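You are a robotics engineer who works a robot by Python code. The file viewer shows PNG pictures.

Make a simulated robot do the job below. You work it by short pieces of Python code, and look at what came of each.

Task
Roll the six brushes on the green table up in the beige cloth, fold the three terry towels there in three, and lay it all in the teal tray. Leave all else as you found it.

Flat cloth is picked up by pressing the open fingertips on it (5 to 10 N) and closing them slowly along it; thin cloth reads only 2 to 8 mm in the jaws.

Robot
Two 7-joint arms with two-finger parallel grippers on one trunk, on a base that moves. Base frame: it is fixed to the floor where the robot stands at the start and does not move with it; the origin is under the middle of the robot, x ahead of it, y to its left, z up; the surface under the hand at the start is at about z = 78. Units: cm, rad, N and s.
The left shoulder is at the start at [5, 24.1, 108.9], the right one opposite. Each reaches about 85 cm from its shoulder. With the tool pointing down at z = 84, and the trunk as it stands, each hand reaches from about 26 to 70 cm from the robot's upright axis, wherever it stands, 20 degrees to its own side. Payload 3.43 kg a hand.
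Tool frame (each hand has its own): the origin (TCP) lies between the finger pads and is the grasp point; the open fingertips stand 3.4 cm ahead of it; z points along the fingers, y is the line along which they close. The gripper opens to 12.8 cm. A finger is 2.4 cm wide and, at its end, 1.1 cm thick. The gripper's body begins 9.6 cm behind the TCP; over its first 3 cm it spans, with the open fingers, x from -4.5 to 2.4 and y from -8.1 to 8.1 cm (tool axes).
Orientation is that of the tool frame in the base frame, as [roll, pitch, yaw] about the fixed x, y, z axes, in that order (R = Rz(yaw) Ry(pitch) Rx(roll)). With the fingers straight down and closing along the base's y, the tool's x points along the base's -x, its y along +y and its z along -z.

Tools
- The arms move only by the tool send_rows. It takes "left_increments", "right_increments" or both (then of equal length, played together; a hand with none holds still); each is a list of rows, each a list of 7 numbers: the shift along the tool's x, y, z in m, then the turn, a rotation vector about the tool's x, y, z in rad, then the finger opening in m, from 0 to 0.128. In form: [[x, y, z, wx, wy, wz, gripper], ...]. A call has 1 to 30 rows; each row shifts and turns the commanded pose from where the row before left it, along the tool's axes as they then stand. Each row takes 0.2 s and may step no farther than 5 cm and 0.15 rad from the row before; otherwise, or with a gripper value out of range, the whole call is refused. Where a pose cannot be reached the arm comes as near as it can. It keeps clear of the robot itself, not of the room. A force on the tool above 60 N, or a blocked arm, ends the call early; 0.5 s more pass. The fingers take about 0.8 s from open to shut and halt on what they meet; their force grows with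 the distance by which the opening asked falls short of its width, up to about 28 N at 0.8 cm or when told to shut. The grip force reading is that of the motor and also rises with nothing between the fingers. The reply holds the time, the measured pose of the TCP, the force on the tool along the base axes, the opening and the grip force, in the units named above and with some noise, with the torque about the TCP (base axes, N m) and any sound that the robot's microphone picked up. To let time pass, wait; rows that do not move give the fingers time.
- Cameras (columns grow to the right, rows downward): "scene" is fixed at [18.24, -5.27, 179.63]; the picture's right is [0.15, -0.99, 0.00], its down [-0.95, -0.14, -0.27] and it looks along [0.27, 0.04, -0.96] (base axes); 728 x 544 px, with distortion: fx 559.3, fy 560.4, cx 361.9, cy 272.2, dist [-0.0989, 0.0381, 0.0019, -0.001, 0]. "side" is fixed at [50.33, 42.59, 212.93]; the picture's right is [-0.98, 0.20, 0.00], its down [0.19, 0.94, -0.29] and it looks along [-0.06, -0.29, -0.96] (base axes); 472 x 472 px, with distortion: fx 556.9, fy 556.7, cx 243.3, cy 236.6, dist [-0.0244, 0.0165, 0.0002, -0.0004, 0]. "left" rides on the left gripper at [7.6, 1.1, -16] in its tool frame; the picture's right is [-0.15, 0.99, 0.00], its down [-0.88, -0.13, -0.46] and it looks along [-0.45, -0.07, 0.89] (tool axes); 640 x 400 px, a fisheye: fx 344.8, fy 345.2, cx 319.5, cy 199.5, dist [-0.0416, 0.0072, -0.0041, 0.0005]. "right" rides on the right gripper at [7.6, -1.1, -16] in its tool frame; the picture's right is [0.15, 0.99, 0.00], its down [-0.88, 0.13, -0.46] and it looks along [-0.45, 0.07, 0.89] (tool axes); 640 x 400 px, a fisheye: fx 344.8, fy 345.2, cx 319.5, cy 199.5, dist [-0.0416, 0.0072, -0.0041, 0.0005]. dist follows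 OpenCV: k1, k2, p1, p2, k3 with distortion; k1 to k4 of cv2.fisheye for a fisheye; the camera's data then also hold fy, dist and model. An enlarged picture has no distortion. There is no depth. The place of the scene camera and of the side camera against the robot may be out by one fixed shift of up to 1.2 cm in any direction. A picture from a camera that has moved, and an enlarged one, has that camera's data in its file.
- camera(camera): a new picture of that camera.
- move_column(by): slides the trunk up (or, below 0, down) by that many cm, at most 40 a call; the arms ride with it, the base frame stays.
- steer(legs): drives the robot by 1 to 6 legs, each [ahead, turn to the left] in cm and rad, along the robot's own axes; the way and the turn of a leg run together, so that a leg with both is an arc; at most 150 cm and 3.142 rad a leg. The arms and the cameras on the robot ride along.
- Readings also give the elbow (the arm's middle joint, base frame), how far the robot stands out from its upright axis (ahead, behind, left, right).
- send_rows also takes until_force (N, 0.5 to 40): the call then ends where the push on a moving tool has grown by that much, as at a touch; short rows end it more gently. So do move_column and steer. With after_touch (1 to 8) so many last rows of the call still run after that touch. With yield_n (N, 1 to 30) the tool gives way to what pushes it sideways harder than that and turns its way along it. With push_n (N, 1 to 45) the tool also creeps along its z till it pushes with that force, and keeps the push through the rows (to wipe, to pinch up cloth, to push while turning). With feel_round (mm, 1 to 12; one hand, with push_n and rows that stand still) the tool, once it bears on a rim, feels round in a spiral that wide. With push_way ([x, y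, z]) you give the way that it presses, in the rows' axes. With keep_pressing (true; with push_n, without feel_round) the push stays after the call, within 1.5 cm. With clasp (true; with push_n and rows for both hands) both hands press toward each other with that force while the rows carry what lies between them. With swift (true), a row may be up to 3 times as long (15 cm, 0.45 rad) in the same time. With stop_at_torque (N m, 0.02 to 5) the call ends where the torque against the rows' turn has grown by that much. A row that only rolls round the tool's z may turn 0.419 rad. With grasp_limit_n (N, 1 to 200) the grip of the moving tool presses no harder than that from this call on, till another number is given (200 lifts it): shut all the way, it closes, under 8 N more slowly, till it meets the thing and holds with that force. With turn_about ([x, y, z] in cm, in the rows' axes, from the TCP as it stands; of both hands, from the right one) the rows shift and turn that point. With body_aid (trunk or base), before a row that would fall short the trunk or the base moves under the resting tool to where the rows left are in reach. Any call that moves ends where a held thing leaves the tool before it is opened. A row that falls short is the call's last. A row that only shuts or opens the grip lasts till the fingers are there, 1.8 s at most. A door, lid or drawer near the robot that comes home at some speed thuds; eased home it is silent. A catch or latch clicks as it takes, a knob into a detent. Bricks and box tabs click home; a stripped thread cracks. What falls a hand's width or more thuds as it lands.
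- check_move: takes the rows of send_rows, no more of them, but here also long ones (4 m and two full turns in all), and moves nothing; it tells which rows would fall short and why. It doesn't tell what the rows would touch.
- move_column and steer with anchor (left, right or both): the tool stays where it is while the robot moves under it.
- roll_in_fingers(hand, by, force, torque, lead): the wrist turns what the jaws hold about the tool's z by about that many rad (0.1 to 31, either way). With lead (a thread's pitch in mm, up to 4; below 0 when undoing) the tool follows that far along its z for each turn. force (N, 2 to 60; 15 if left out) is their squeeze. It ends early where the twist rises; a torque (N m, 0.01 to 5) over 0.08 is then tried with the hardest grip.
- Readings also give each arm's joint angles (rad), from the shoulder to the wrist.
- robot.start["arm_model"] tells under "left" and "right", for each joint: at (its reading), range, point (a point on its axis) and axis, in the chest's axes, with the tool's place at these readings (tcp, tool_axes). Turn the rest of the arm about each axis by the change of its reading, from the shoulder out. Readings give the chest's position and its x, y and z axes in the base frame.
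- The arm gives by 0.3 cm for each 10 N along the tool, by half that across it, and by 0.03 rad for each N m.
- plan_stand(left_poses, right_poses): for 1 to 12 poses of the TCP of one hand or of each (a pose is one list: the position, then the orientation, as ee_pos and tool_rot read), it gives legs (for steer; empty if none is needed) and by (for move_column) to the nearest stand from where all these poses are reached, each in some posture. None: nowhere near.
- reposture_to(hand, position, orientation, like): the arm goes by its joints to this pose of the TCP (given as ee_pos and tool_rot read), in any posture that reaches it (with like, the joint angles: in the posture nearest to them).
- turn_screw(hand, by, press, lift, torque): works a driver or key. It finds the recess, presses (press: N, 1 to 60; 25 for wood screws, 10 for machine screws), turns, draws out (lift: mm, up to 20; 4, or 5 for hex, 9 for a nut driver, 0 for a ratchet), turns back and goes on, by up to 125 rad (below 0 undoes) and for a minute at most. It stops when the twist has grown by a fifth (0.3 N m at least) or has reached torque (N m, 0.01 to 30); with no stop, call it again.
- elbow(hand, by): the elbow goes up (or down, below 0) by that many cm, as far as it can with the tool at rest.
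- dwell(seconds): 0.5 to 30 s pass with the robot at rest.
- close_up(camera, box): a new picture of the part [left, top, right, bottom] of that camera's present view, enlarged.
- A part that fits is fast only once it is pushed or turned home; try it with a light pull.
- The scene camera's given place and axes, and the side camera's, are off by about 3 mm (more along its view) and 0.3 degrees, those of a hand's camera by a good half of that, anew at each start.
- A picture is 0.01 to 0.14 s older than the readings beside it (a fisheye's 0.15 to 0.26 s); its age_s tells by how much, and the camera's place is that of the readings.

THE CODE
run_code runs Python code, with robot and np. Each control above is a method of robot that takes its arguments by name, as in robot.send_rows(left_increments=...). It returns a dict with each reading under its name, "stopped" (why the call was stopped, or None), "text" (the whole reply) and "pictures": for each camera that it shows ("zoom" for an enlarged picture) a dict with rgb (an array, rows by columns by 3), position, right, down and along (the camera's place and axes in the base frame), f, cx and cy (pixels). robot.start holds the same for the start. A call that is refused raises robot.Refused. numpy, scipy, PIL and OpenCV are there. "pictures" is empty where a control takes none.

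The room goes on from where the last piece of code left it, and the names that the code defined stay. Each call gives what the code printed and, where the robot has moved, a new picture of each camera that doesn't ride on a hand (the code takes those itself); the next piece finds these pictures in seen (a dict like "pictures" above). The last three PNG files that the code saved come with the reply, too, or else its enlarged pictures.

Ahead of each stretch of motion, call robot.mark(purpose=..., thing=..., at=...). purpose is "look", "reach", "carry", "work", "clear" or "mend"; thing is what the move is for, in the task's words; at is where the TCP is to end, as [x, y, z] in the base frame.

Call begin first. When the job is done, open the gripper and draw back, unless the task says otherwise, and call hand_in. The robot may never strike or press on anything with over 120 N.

Request:
begin()

```text
The code runs in /workdir/runs/start0.
time: 0.0
left_ee_pos: [40.84, 38.21, 100.51]
left_tool_rot: [-3.142, 0.0, -3.142]
left_wrist_force: [0.0, 0.0, 0.0]
left_torque: [0.0, 0.0, 0.0]
left_gripper_width: 12.81
left_gripper_force: 0.1
left_joint angles: [-0.377, 2.138, 0.511, 1.784, 2.096, -1.525, 0.452]
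left_elbow: [13.1, 49.7, 124.4]
right_ee_pos: [43.87, -3.78, 104.41]
right_tool_rot: [-3.141, 0.002, 3.138]
right_wrist_force: [0.0, 0.0, 0.0]
right_torque: [0.0, 0.0, 0.0]
right_gripper_width: 12.81
right_gripper_force: 0.1
right_joint angles: [2.079, 0.283, -1.639, 1.477, -1.094, 1.691, -1.932]
right_elbow: [31.6, -30.8, 123.5]
trunk travel left (down, up): [-26.0, 14.1]
robot x, y, heading: [-0.0, 0.1, -0.002]
stands out: [48.0, 28.0, 57.0, 37.0]
chest position: [0.0, -0.0, 108.86]
chest axes: [[1.0, 0.0, 0.0], [0.0, 1.0, 0.0], [0.0, 0.0, 1.0]]
at 0 s; pictures: scene, side
```

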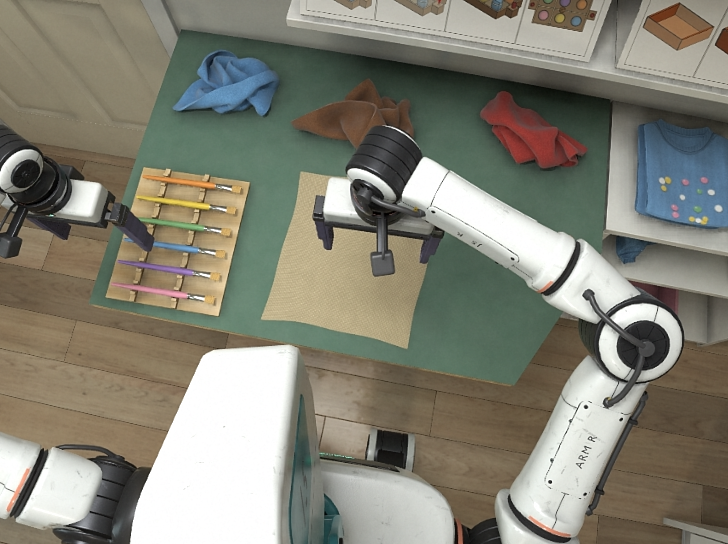

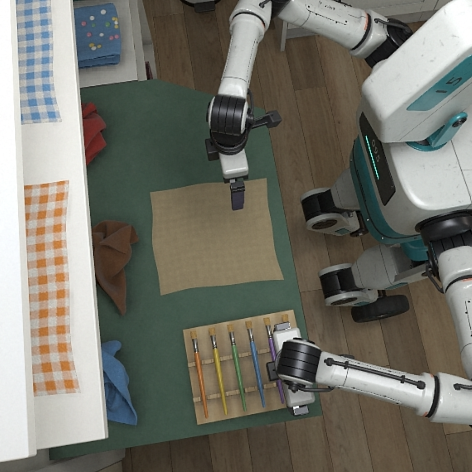

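```python
import numpy as np, cv2, os
from PIL import Image
print(os.getcwd())
print({k:(v if k not in('pictures',) else list(v.keys())) for k,v in robot.start.items()})
def save(p,name,scale=1):
    im=Image.fromarray(p['rgb'] if isinstance(p,dict) else p)
    if scale!=1: im=im.resize((int(im.width*scale),int(im.height*scale)),Image.LANCZOS)
    im.save(name)
L=robot.camera(camera='left'); R=robot.camera(camera='right')
print(L['text'])
print({k:v for k,v in L['pictures']['left'].items() if k!='rgb'})
save(L['pictures']['left'],'l.png',2); save(R['pictures']['right'],'r.png',2)
save(robot.start['pictures']['scene'],'s.png',2)
```

```text
/workdir/runs/start0
{'stopped': None, 'text': 'time: 0.0\nleft_ee_pos: [40.84, 38.21, 100.51]\nleft_tool_rot: [-3.142, 0.0, -3.142]\nleft_wrist_force: [0.0, 0.0, 0.0]\nleft_torque: [0.0, 0.0, 0.0]\nleft_gripper_width: 12.81\nleft_gripper_force: 0.1\nleft_joint angles: [-0.377, 2.138, 0.511, 1.784, 2.096, -1.525, 0.452]\nleft_elbow: [13.1, 49.7, 124.4]\nright_ee_pos: [43.87, -3.78, 104.41]\nright_tool_rot: [-3.141, 0.002, 3.138]\nright_wrist_force: [0.0, 0.0, 0.0]\nright_torque: [0.0, 0.0, 0.0]\nright_gripper_width: 12.81\nright_gripper_force: 0.1\nright_joint angles: [2.079, 0.283, -1.639, 1.477, -1.094, 1.691, -1.932]\nright_elbow: [31.6, -30.8, 123.5]\ntrunk travel left (down, up): [-26.0, 14.1]\nrobot x, y, heading: [-0.0, 0.1, -0.002]\nstands out: [48.0, 28.0, 57.0, 37.0]\nchest position: [0.0, -0.0, 108.86]\nchest axes: [[1.0, 0.0, 0.0], [0.0, 1.0, 0.0], [0.0, 0.0, 1.0]]', 'time': 0.0, 'left_ee_pos': [40.84, 38.21, 100.51], 'left_tool_rot': [-3.142, 0.0, -3.142], 'left_wrist_force': [0.0, 0.0, 0.0], 'left_torque': [0.0, 0.0, 0.0], 'left_gripper_width': 12.81, 'left_gripper_force': 0.1, 'left_joint angles': [-0.377, 2.138, 0.511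, 1.784, 2.096, -1.525, 0.452], 'left_elbow': [13.1, 49.7, 124.4], 'right_ee_pos': [43.87, -3.78, 104.41], 'right_tool_rot': [-3.141, 0.002, 3.138], 'right_wrist_force': [0.0, 0.0, 0.0], 'right_torque': [0.0, 0.0, 0.0], 'right_gripper_width': 12.81, 'right_gripper_force': 0.1, 'right_joint angles': [2.079, 0.283, -1.639, 1.477, -1.094, 1.691, -1.932], 'right_elbow': [31.6, -30.8, 123.5], 'trunk travel left (down, up)': [-26.0, 14.1], 'robot x, y, heading': [-0.0, 0.1, -0.002], 'stands out': [48.0, 28.0, 57.0, 37.0], 'chest position': [0.0, -0.0, 108.86], 'chest axes': [[1.0, 0.0, 0.0], [0.0, 1.0, 0.0], [0.0, 0.0, 1.0]], 'pictures': ['scene', 'right', 'left', 'side'], 'arm_model': {'left': {'at': [-0.37786, 2.1375, 0.51208, 1.78442, 2.09544, -1.52612, 0.45134], 'range': [[-1.15192, 2.96706], [-0.40143, 2.56563], [-2.56563, 2.56563], [0.03491, 2.51327], [-2.86234, 2.86234], [-2.00713, 2.00713], [-3.00197, 3.00197]], 'point': [[5.0, 17.68, 0.0], [5.0, 24.12, 0.0], [6.84, 31.96, 4.64], [13.06, 49.74, 15.59], [22.49, 47.1, 16.17], [40.83, 38.2, 15.26], [40.83, 38.21, 9.76]], 'axis': [[0.0, -1.0, 0.0], [0.9295, 0.0, -0.3689], [-0.198, -0.8437, -0.4989], [0.1841, 0.4679, -0.8644], [-0.8989, 0.4359, 0.0446], [-0.4364, -0.8998, -0.0005], [-0.0003, -0.0004, 1.0]], 'slides': [False, False, False, False, False, False, False], 'tcp': [40.83, 38.21, -8.34], 'tool_axes': [[-1.0, 0.0002, -0.0003], [0.0002, 1.0, 0.0004], [0.0003, 0.0004, -1.0]]}, 'right': {'at': [2.07886, 0.28274, -1.63886, 1.47602, -1.09397, 1.69053, -1.93295], 'range': [[-1.15192, 2.96706], [-0.40143, 2.56563], [-2.56563, 2.56563], [0.03491, 2.51327], [-2.86234, 2.86234], [-2.00713, 2.00713], [-3.00197, 3.00197]], 'point': [[5.0, -17.67, 0.0], [5.0, -24.11, 0.0], [12.8, -26.71, 4.34], [31.56, -30.85, 14.63], [36.58, -22.68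, 16.7], [43.81, -3.76, 19.15], [43.83, -3.77, 13.65]], 'axis': [[0.0, -1.0, 0.0], [0.4865, 0.0, -0.8737], [0.839, -0.279, 0.4672], [-0.4688, 0.0652, 0.8809], [0.3544, 0.9274, 0.1199], [-0.934, 0.3573, -0.0025], [0.0025, -0.0005, -1.0]], 'slides': [False, False, False, False, False, False, False], 'tcp': [43.87, -3.78, -4.45], 'tool_axes': [[-1.0, 0.0032, -0.0025], [0.0032, 1.0, -0.0005], [0.0025, -0.0005, -1.0]]}}}
taken
{'position': array([ 33.23,  39.3 , 116.44]), 'right': array([0.1446, 0.9895, 0.0016]), 'down': array([ 0.88  , -0.1294,  0.4571]), 'along': array([ 0.4525, -0.0647, -0.8894]), 'f': 344.8, 'cx': 319.5, 'cy': 199.5, 'fy': 345.2, 'dist': array([-0.0416,  0.0072, -0.0041,  0.0005]), 'model': 'fisheye', 'age_s': 0.172}
at 0 s; pictures: l.png, r.png, s.png
```

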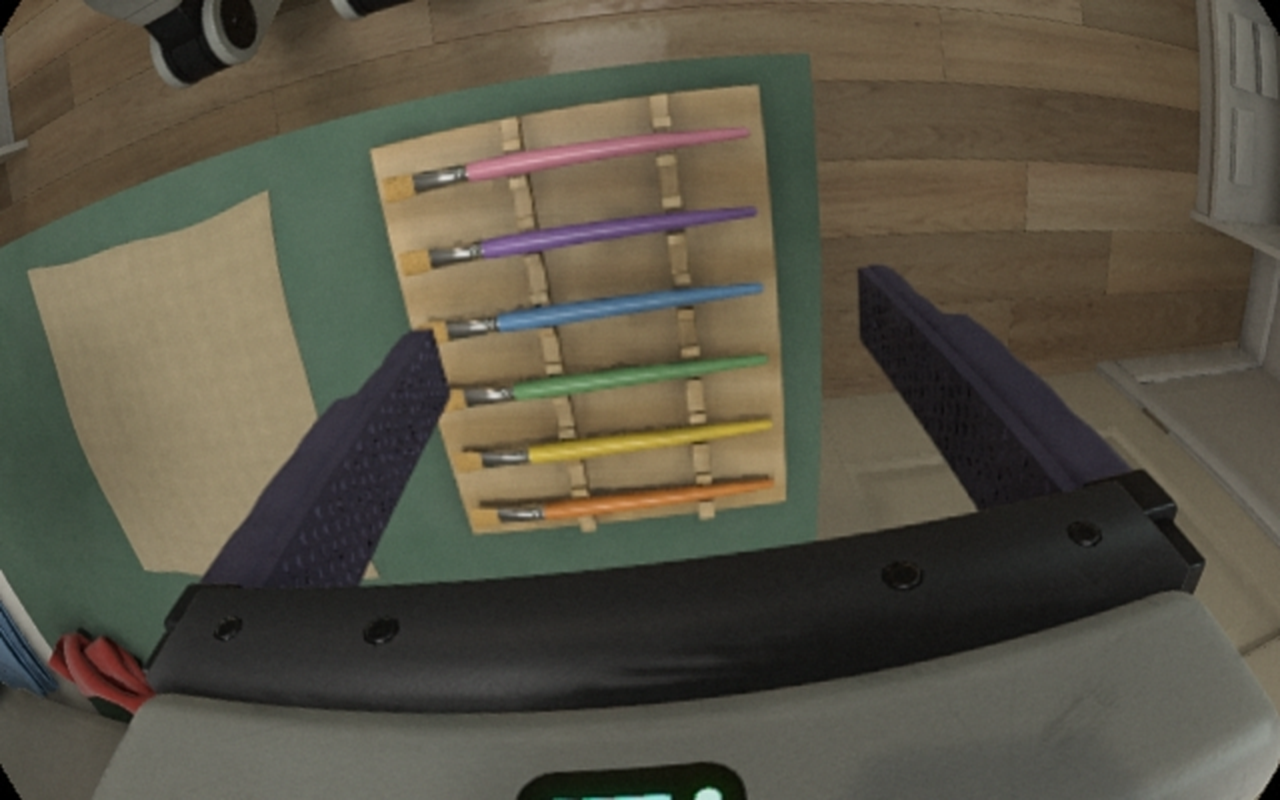

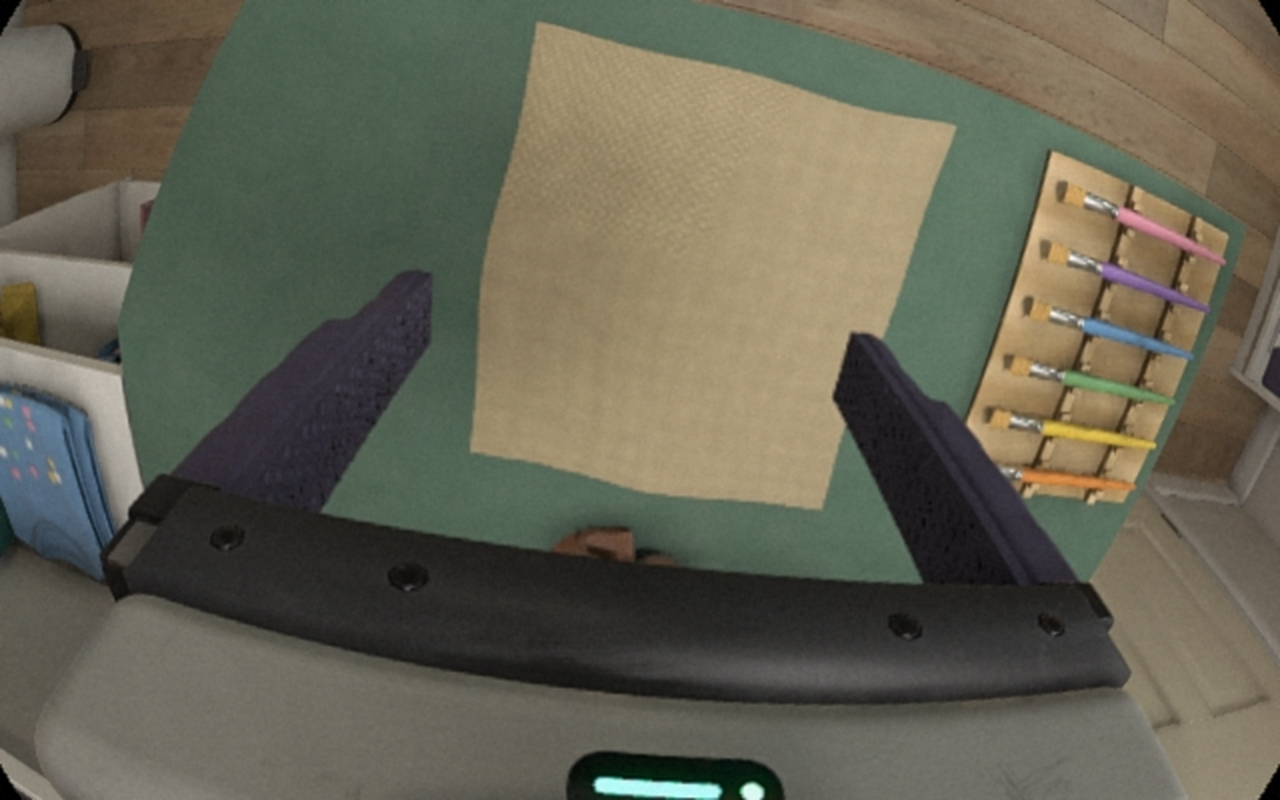

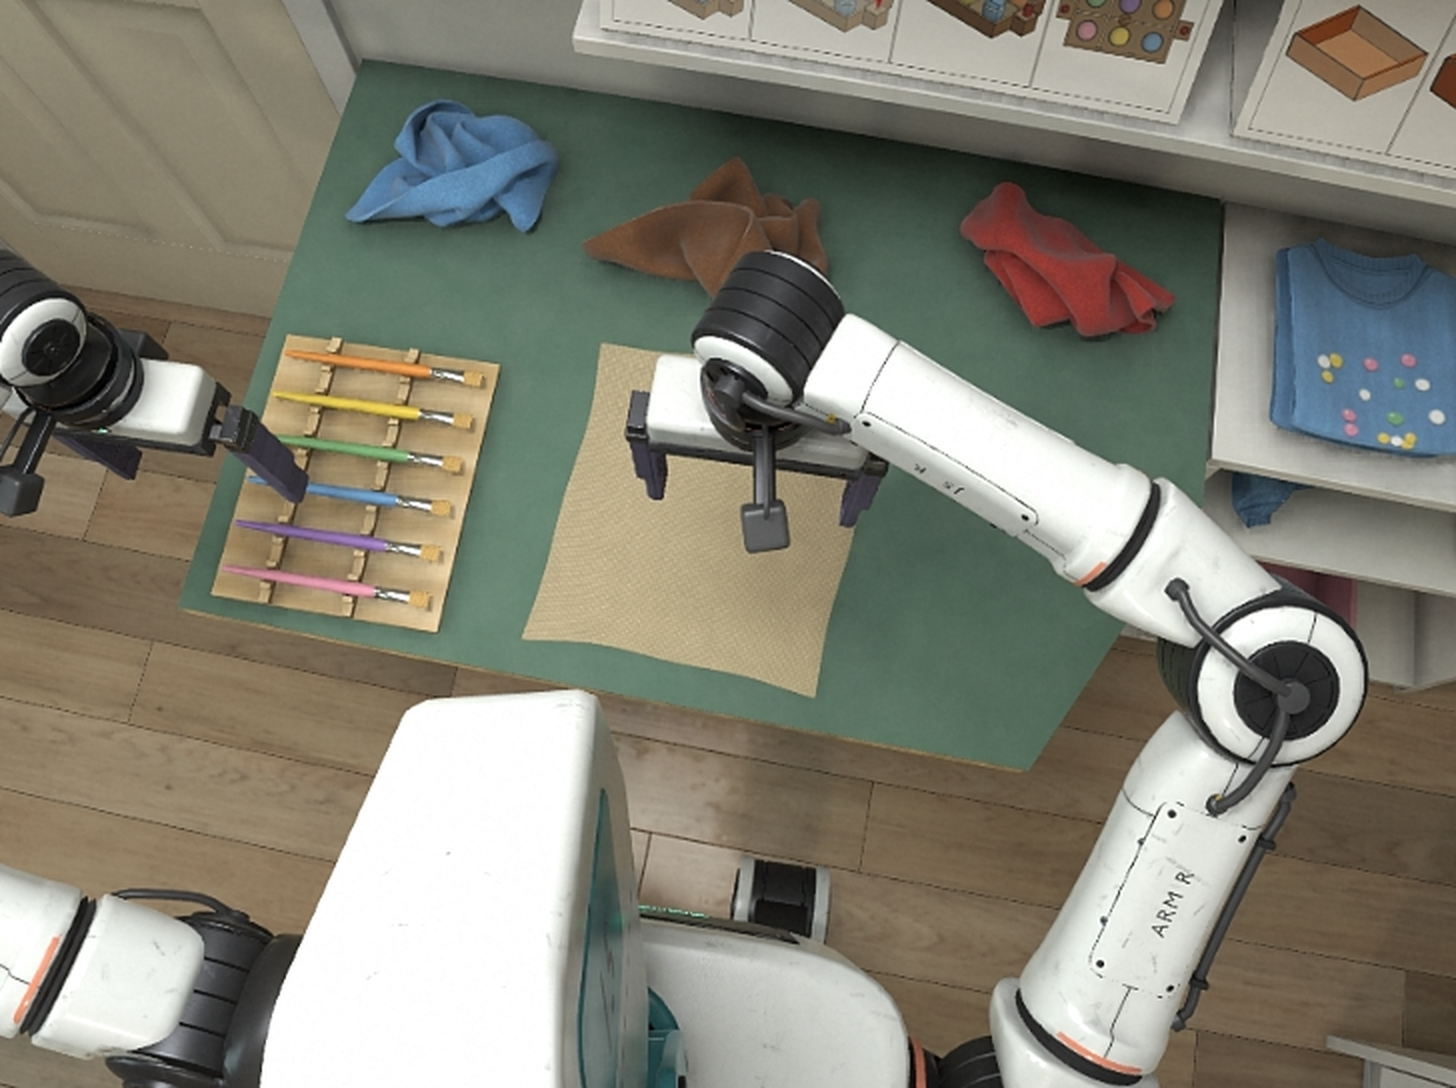

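```python
z=robot.close_up(camera='right',box=[0,170,130,330]); save(z['pictures']['zoom'],'z1.png')
print({k:v for k,v in z['pictures']['zoom'].items() if k!='rgb'}, z['pictures']['zoom']['rgb'].shape)
z=robot.close_up(camera='side',box=[0,0,236,236]); save(z['pictures']['zoom'],'z2.png')
z=robot.close_up(camera='scene',box=[280,0,728,200]); save(z['pictures']['zoom'],'z3.png')
```

```text
{'position': array([ 36.25,  -4.77, 120.32]), 'right': array([-0.145 ,  0.9894,  0.    ]), 'down': array([0.879 , 0.1289, 0.4591]), 'along': array([ 0.4542,  0.0665, -0.8884]), 'f': 661.3, 'cx': 1052.6, 'cy': 149.0, 'age_s': 0.229} (640, 640, 3)
at 0 s; pictures: z1.png, z2.png, z3.png
```

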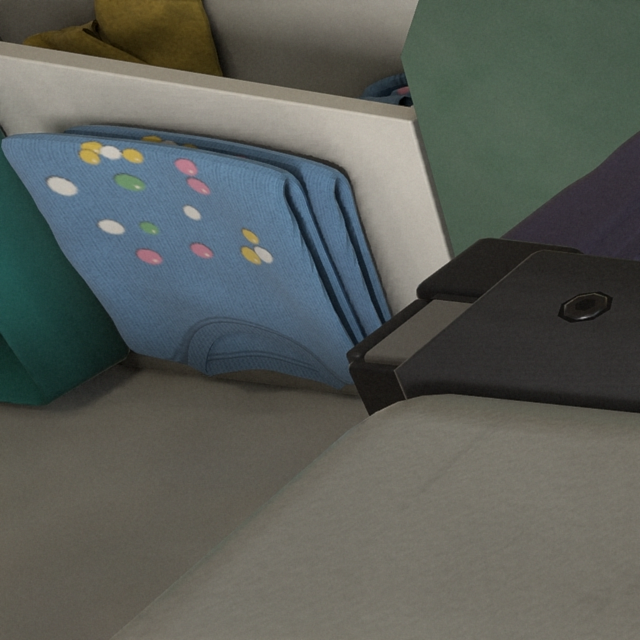

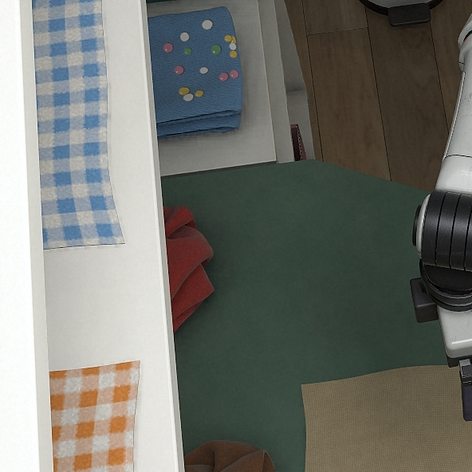

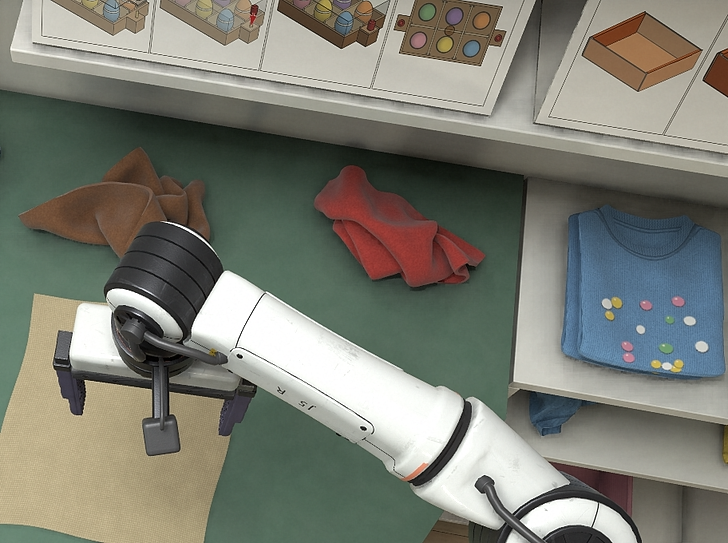

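```python
from scipy.spatial.transform import Rotation as Rot
def cam_R(p): return np.array([p['right'],p['down'],p['along']],float)
def proj(p,P):
    P=np.asarray(P,float); sh=P.shape[:-1]
    X=(P.reshape(-1,3)-np.array(p['position']))@cam_R(p).T
    f=p['f']; fy=p.get('fy',f); d=p.get('dist',None); m=p.get('model',None)
    if m=='fisheye':
        r=np.hypot(X[:,0],X[:,1]); th=np.arctan2(r,X[:,2])
        thd=th*(1+d[0]*th**2+d[1]*th**4+d[2]*th**6+d[3]*th**8)
        s=thd/np.maximum(r,1e-9); x=X[:,0]*s; y=X[:,1]*s
        bad=th>1.35
    else:
        x=X[:,0]/X[:,2]; y=X[:,1]/X[:,2]; bad=X[:,2]<=0
        if d is not None:
            r2=x*x+y*y; k=1+d[0]*r2+d[1]*r2**2+d[4]*r2**3
            bad|=r2>1.5
            x,y=x*k+2*d[2]*x*y+d[3]*(r2+2*x*x), y*k+d[2]*(r2+2*y*y)+2*d[3]*x*y
    uv=np.stack([f*x+p['cx'],fy*y+p['cy']],-1); uv[bad]=-1e4
    return uv.reshape(*sh,2)
def ray(p,uv):
    f=p['f']; fy=p.get('fy',f); d=p.get('dist',None); m=p.get('model',None)
    x=(uv[0]-p['cx'])/f; y=(uv[1]-p['cy'])/fy
    if m=='fisheye':
        thd=np.hypot(x,y); th=thd
        for _ in range(20): th=thd/(1+d[0]*th**2+d[1]*th**4+d[2]*th**6+d[3]*th**8)
        v=np.array([x/max(thd,1e-9)*np.sin(th),y/max(thd,1e-9)*np.sin(th),np.cos(th)])
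    else:
        if d is not None:
            K=np.array([[f,0,p['cx']],[0,fy,p['cy']],[0,0,1.]])
            x,y=cv2.undistortPoints(np.array([[uv]],float),K,np.array(d,float))[0,0]
        v=np.array([x,y,1.]); v/=np.linalg.norm(v)
    return v@cam_R(p)
def onz(p,uv,z):
    r=ray(p,uv); o=np.array(p['position'],float); return o+r*(z-o[2])/r[2]
def tri(*obs):
    A=np.zeros((3,3)); b=np.zeros(3)
    for p,uv in obs:
        r=ray(p,uv); M=np.eye(3)-np.outer(r,r); A+=M; b+=M@np.array(p['position'])
    X=np.linalg.solve(A,b)
    e=[float(np.linalg.norm((np.eye(3)-np.outer(ray(p,uv),ray(p,uv)))@(X-np.array(p['position'])))) for p,uv in obs]
    return X.round(2),np.round(e,2)
def ortho(p,z,xr,yr,s=10,grid=5,name=None,marks=()):
    # picture: up=+x, left=+y
    xs=np.arange(xr[1],xr[0],-1/s); ys=np.arange(yr[1],yr[0],-1/s)
    Y,X=np.meshgrid(ys,xs); uv=proj(p,np.stack([X,Y,np.full_like(X,z)],-1)).astype(np.float32)
    im=cv2.remap(p['rgb'],uv[...,0],uv[...,1],cv2.INTER_CUBIC)
    if grid:
        ov=im.copy()
        for x in np.arange(np.ceil(xr[0]/grid)*grid,xr[1],grid):
            r=int(round((xr[1]-x)*s)); cv2.line(ov,(0,r),(im.shape[1],r),(255,255,255),1)
        for y in np.arange(np.ceil(yr[0]/grid)*grid,yr[1],grid):
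            c=int(round((yr[1]-y)*s)); cv2.line(ov,(c,0),(c,im.shape[0]),(255,255,255),1)
        im=cv2.addWeighted(ov,0.25,im,0.75,0)
        for x in np.arange(np.ceil(xr[0]/grid)*grid,xr[1],grid):
            r=int(round((xr[1]-x)*s)); cv2.putText(im,'%g'%x,(2,r-2),0,0.42,(255,255,0),1)
        for y in np.arange(np.ceil(yr[0]/grid)*grid,yr[1],grid):
            c=int(round((yr[1]-y)*s)); cv2.putText(im,'%g'%y,(c+2,12),0,0.42,(255,255,0),1)
    for m in marks:
        cv2.circle(im,(int(round((yr[1]-m[1])*s)),int(round((xr[1]-m[0])*s))),4,(255,0,255),1)
    if name: Image.fromarray(im).save(name)
    return im
S0=robot.start['pictures']['scene']; D0=robot.start['pictures']['side']; L0=L['pictures']['left']; R0=R['pictures']['right']
# cloth corners
print('near-left',tri((S0,(261.5,319)),(D0,(283.5,279)),(R0,(478,63)),(L0,(134,95.5))))
print('near-right',tri((S0,(407.5,348)),(D0,(266.5,178.5)),(R0,(268.5,11)),(L0,(14,135))))
print('far-left',tri((S0,(300.5,172)),(D0,(160.5,294.5)),(R0,(411.5,254))))
print('far-right',tri((D0,(150.5,192)),(R0,(235.5,225.5)),(L0,(72,285))))
print('table nl',tri((S0,(90,303.5)),(L0,(404.5,27.5))))
print('table nr',onz(S0,(514,384),78), 'fl',onz(S0,(181,30),78),'fr',onz(S0,(611,100),78), onz(S0,(603,260),78))
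print('shelf edge', onz(S0,(287,19),110),onz(S0,(287,19),120),onz(S0,(287,19),130))
print('shelf',tri((S0,(287,19)),(D0,(107,437))))
ortho(S0,78,(15,95),(-70,55),s=10,name='o1.png'); ortho(D0,78,(15,95),(-70,55),s=10,name='o2.png');ortho(R0,78,(15,95),(-110,45),s=8,name='o3.png')
```

```text
near-left (array([34.87, 15.67, 78.39]), array([0.32, 0.58, 0.28, 0.35]))
near-right (array([ 33.49, -11.49,  78.16]), array([0.17, 0.61, 0.36, 0.29]))
far-left (array([64.59, 13.5 , 79.3 ]), array([0.39, 0.48, 0.16]))
far-right (array([ 63.61, -13.44,  78.58]), array([0.69, 0.31, 0.43]))
table nl (array([32.89, 49.1 , 77.59]), array([0.22, 0.22]))
table nr [ 29.68485377 -31.33825262  78.        ] fl [95.46635367 46.74892083 78.        ] fr [ 91.83027235 -48.02358212  78.        ] [ 55.63854828 -46.87028863  78.        ]
shelf edge [ 75.21981733  14.71022131 110.        ] [ 67.03658922  11.84073671 120.        ] [ 58.85336111   8.9712521  130.        ]
shelf (array([85.45, 31.68, 89.42]), array([12.78, 12.78]))
at 0 s; pictures: o1.png, o2.png, o3.png
```

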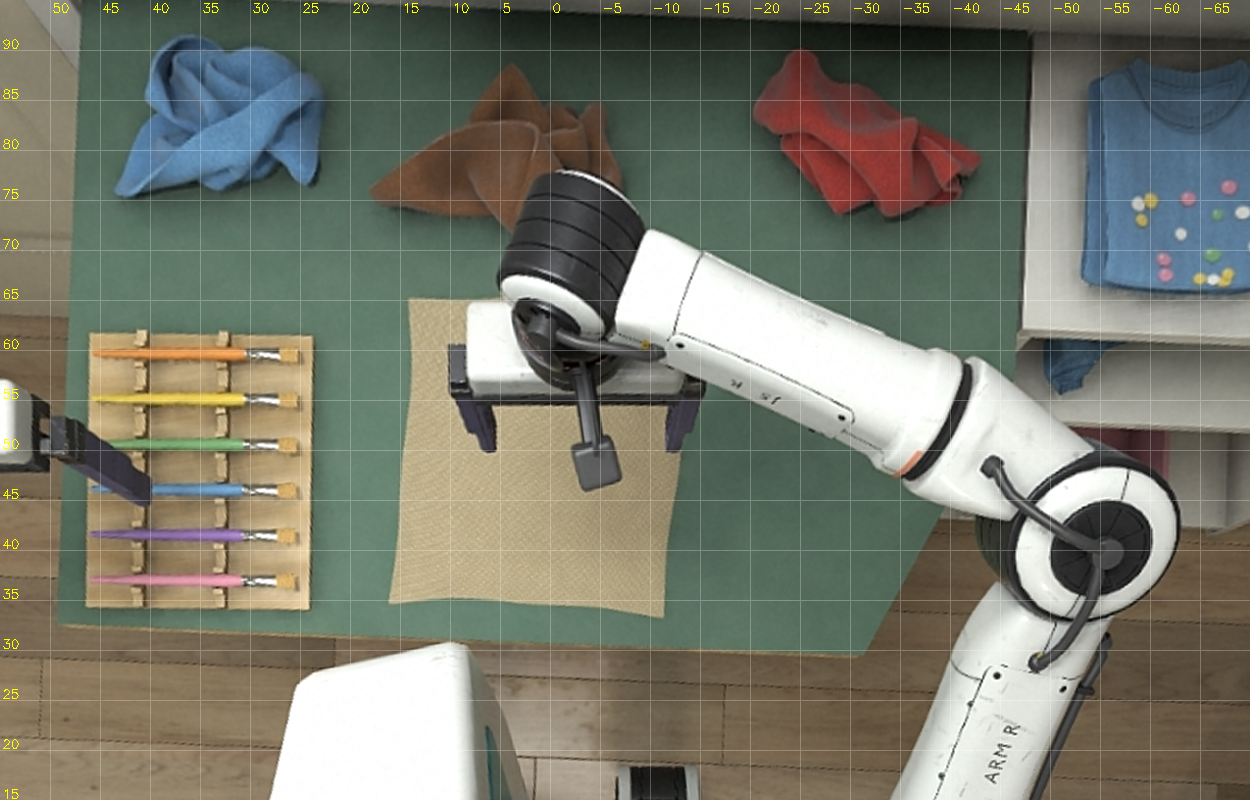

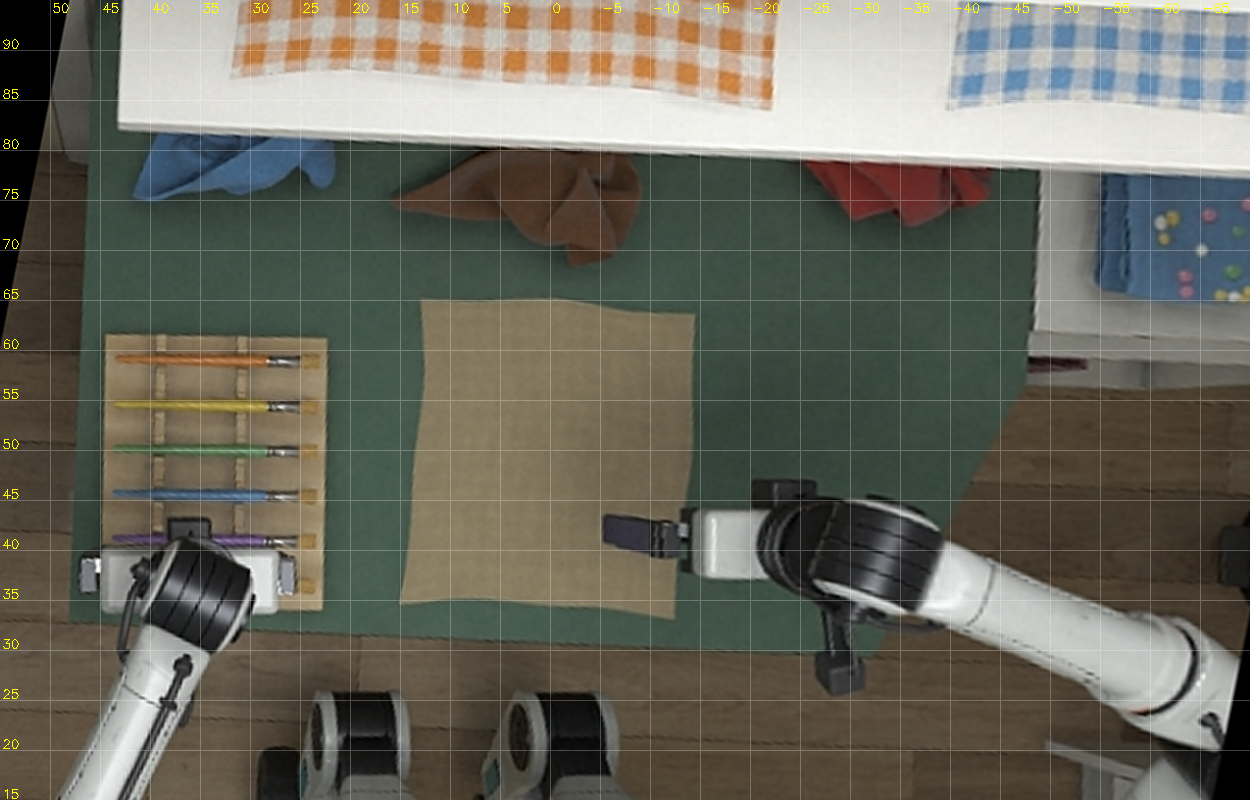

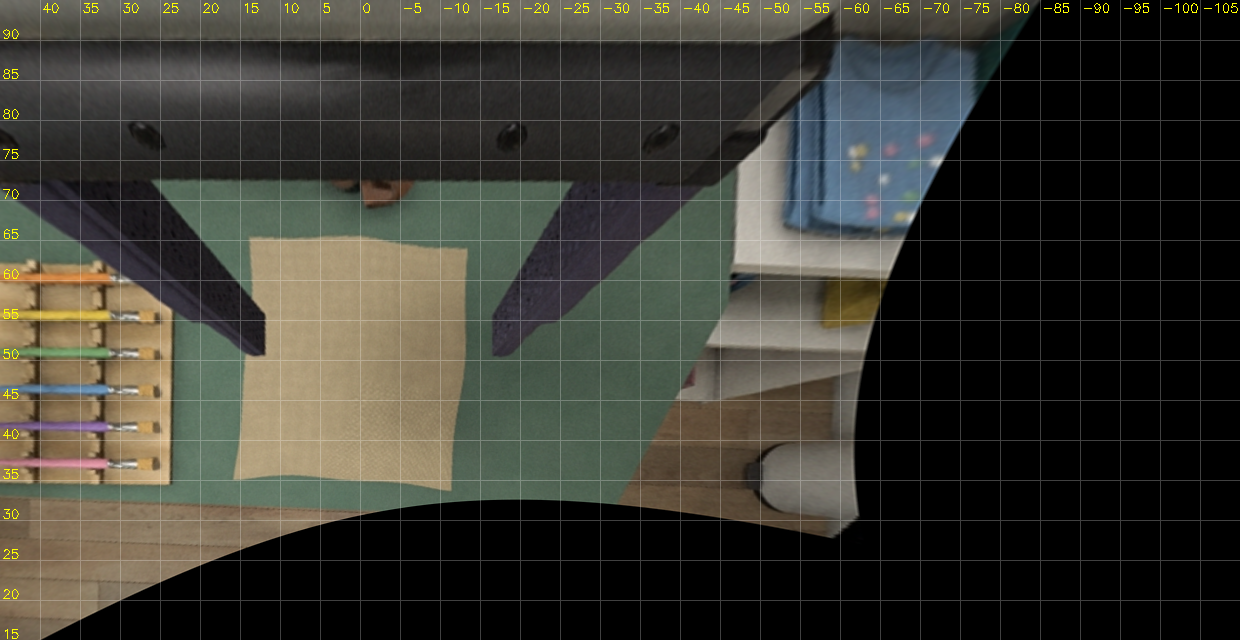

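```python
z=robot.close_up(camera='left',box=[175,30,415,270]); ZL=z['pictures']['zoom']; save(ZL,'z1.png',1.5)
z=robot.close_up(camera='scene',box=[95,160,265,325]); ZS=z['pictures']['zoom']; save(ZS,'z2.png',1.5)
z=robot.close_up(camera='scene',box=[160,20,440,170]); ZS2=z['pictures']['zoom']; save(ZS2,'z3.png',1.8)
print(ZL['rgb'].shape,ZS['rgb'].shape)
```

```text
(640, 640, 3) (543, 728, 3)
at 0 s; pictures: z1.png, z2.png, z3.png
```

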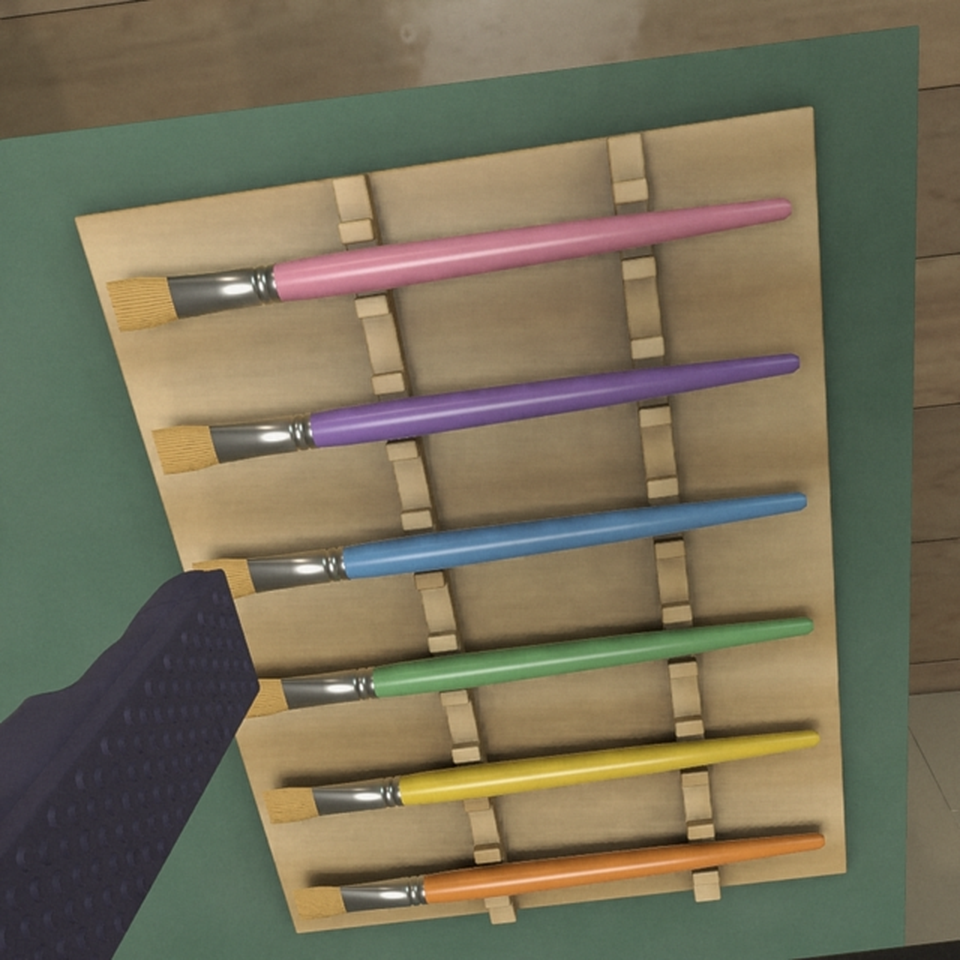

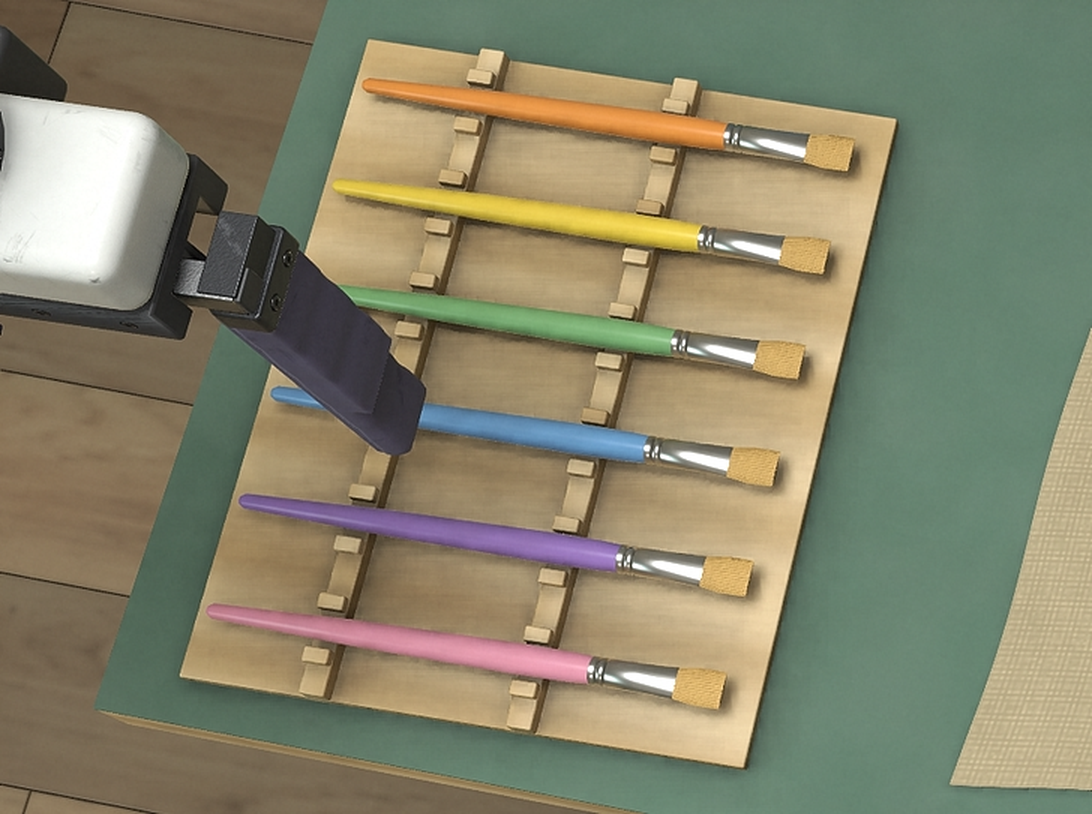

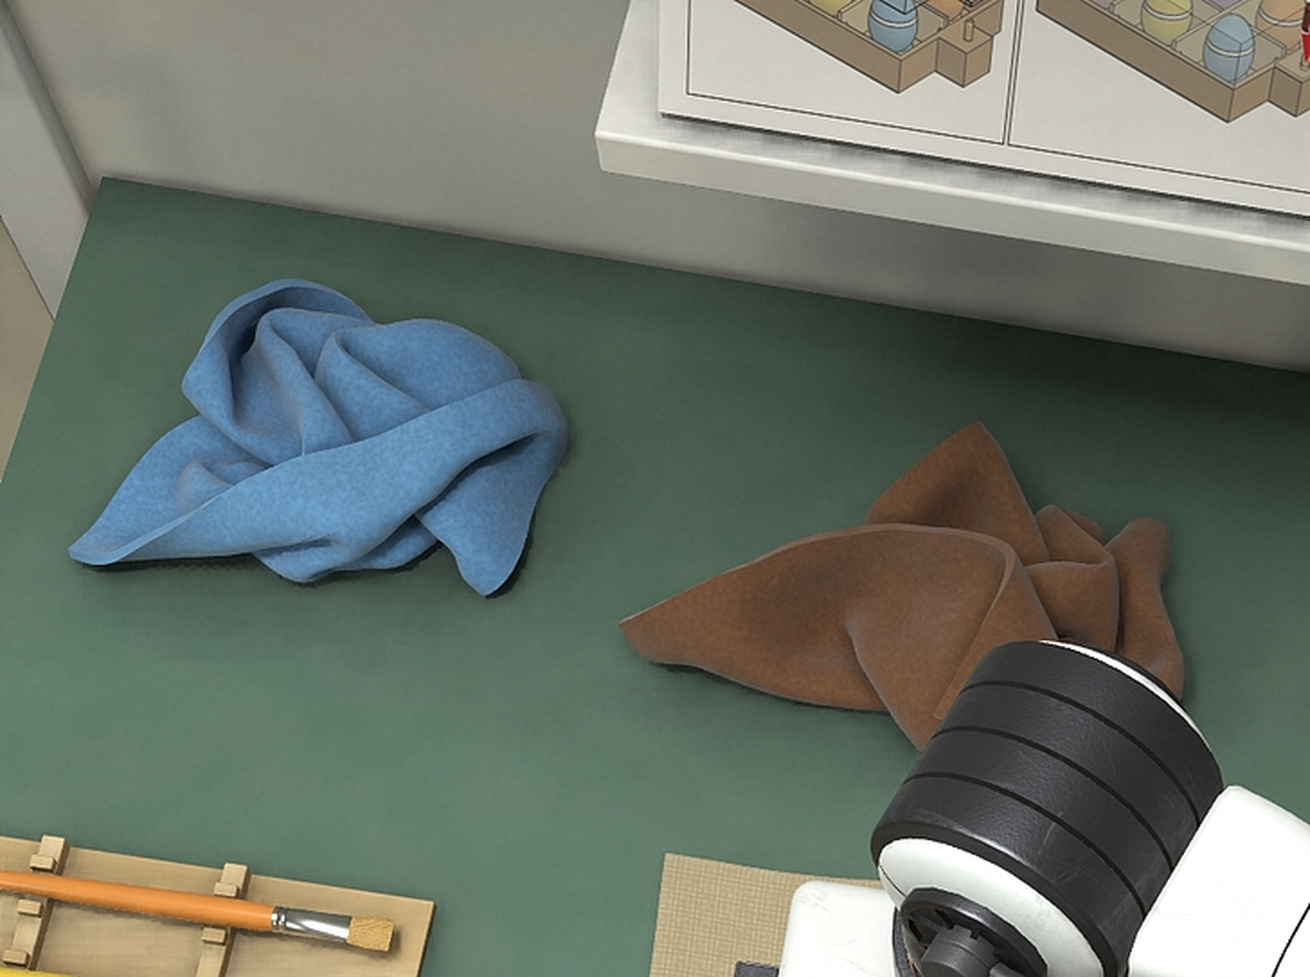

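```python
z=robot.close_up(camera='right',box=[470,60,640,270]); ZR=z['pictures']['zoom']; save(ZR,'z1.png',1.5)
z=robot.close_up(camera='side',box=[170,295,330,440]); ZD=z['pictures']['zoom']; save(ZD,'z2.png',2)
ortho(ZL,80.5,(30,66),(20,50),s=28,grid=2,name='o1.png')
```

```text
at 0 s; pictures: z1.png, z2.png, o1.png
```

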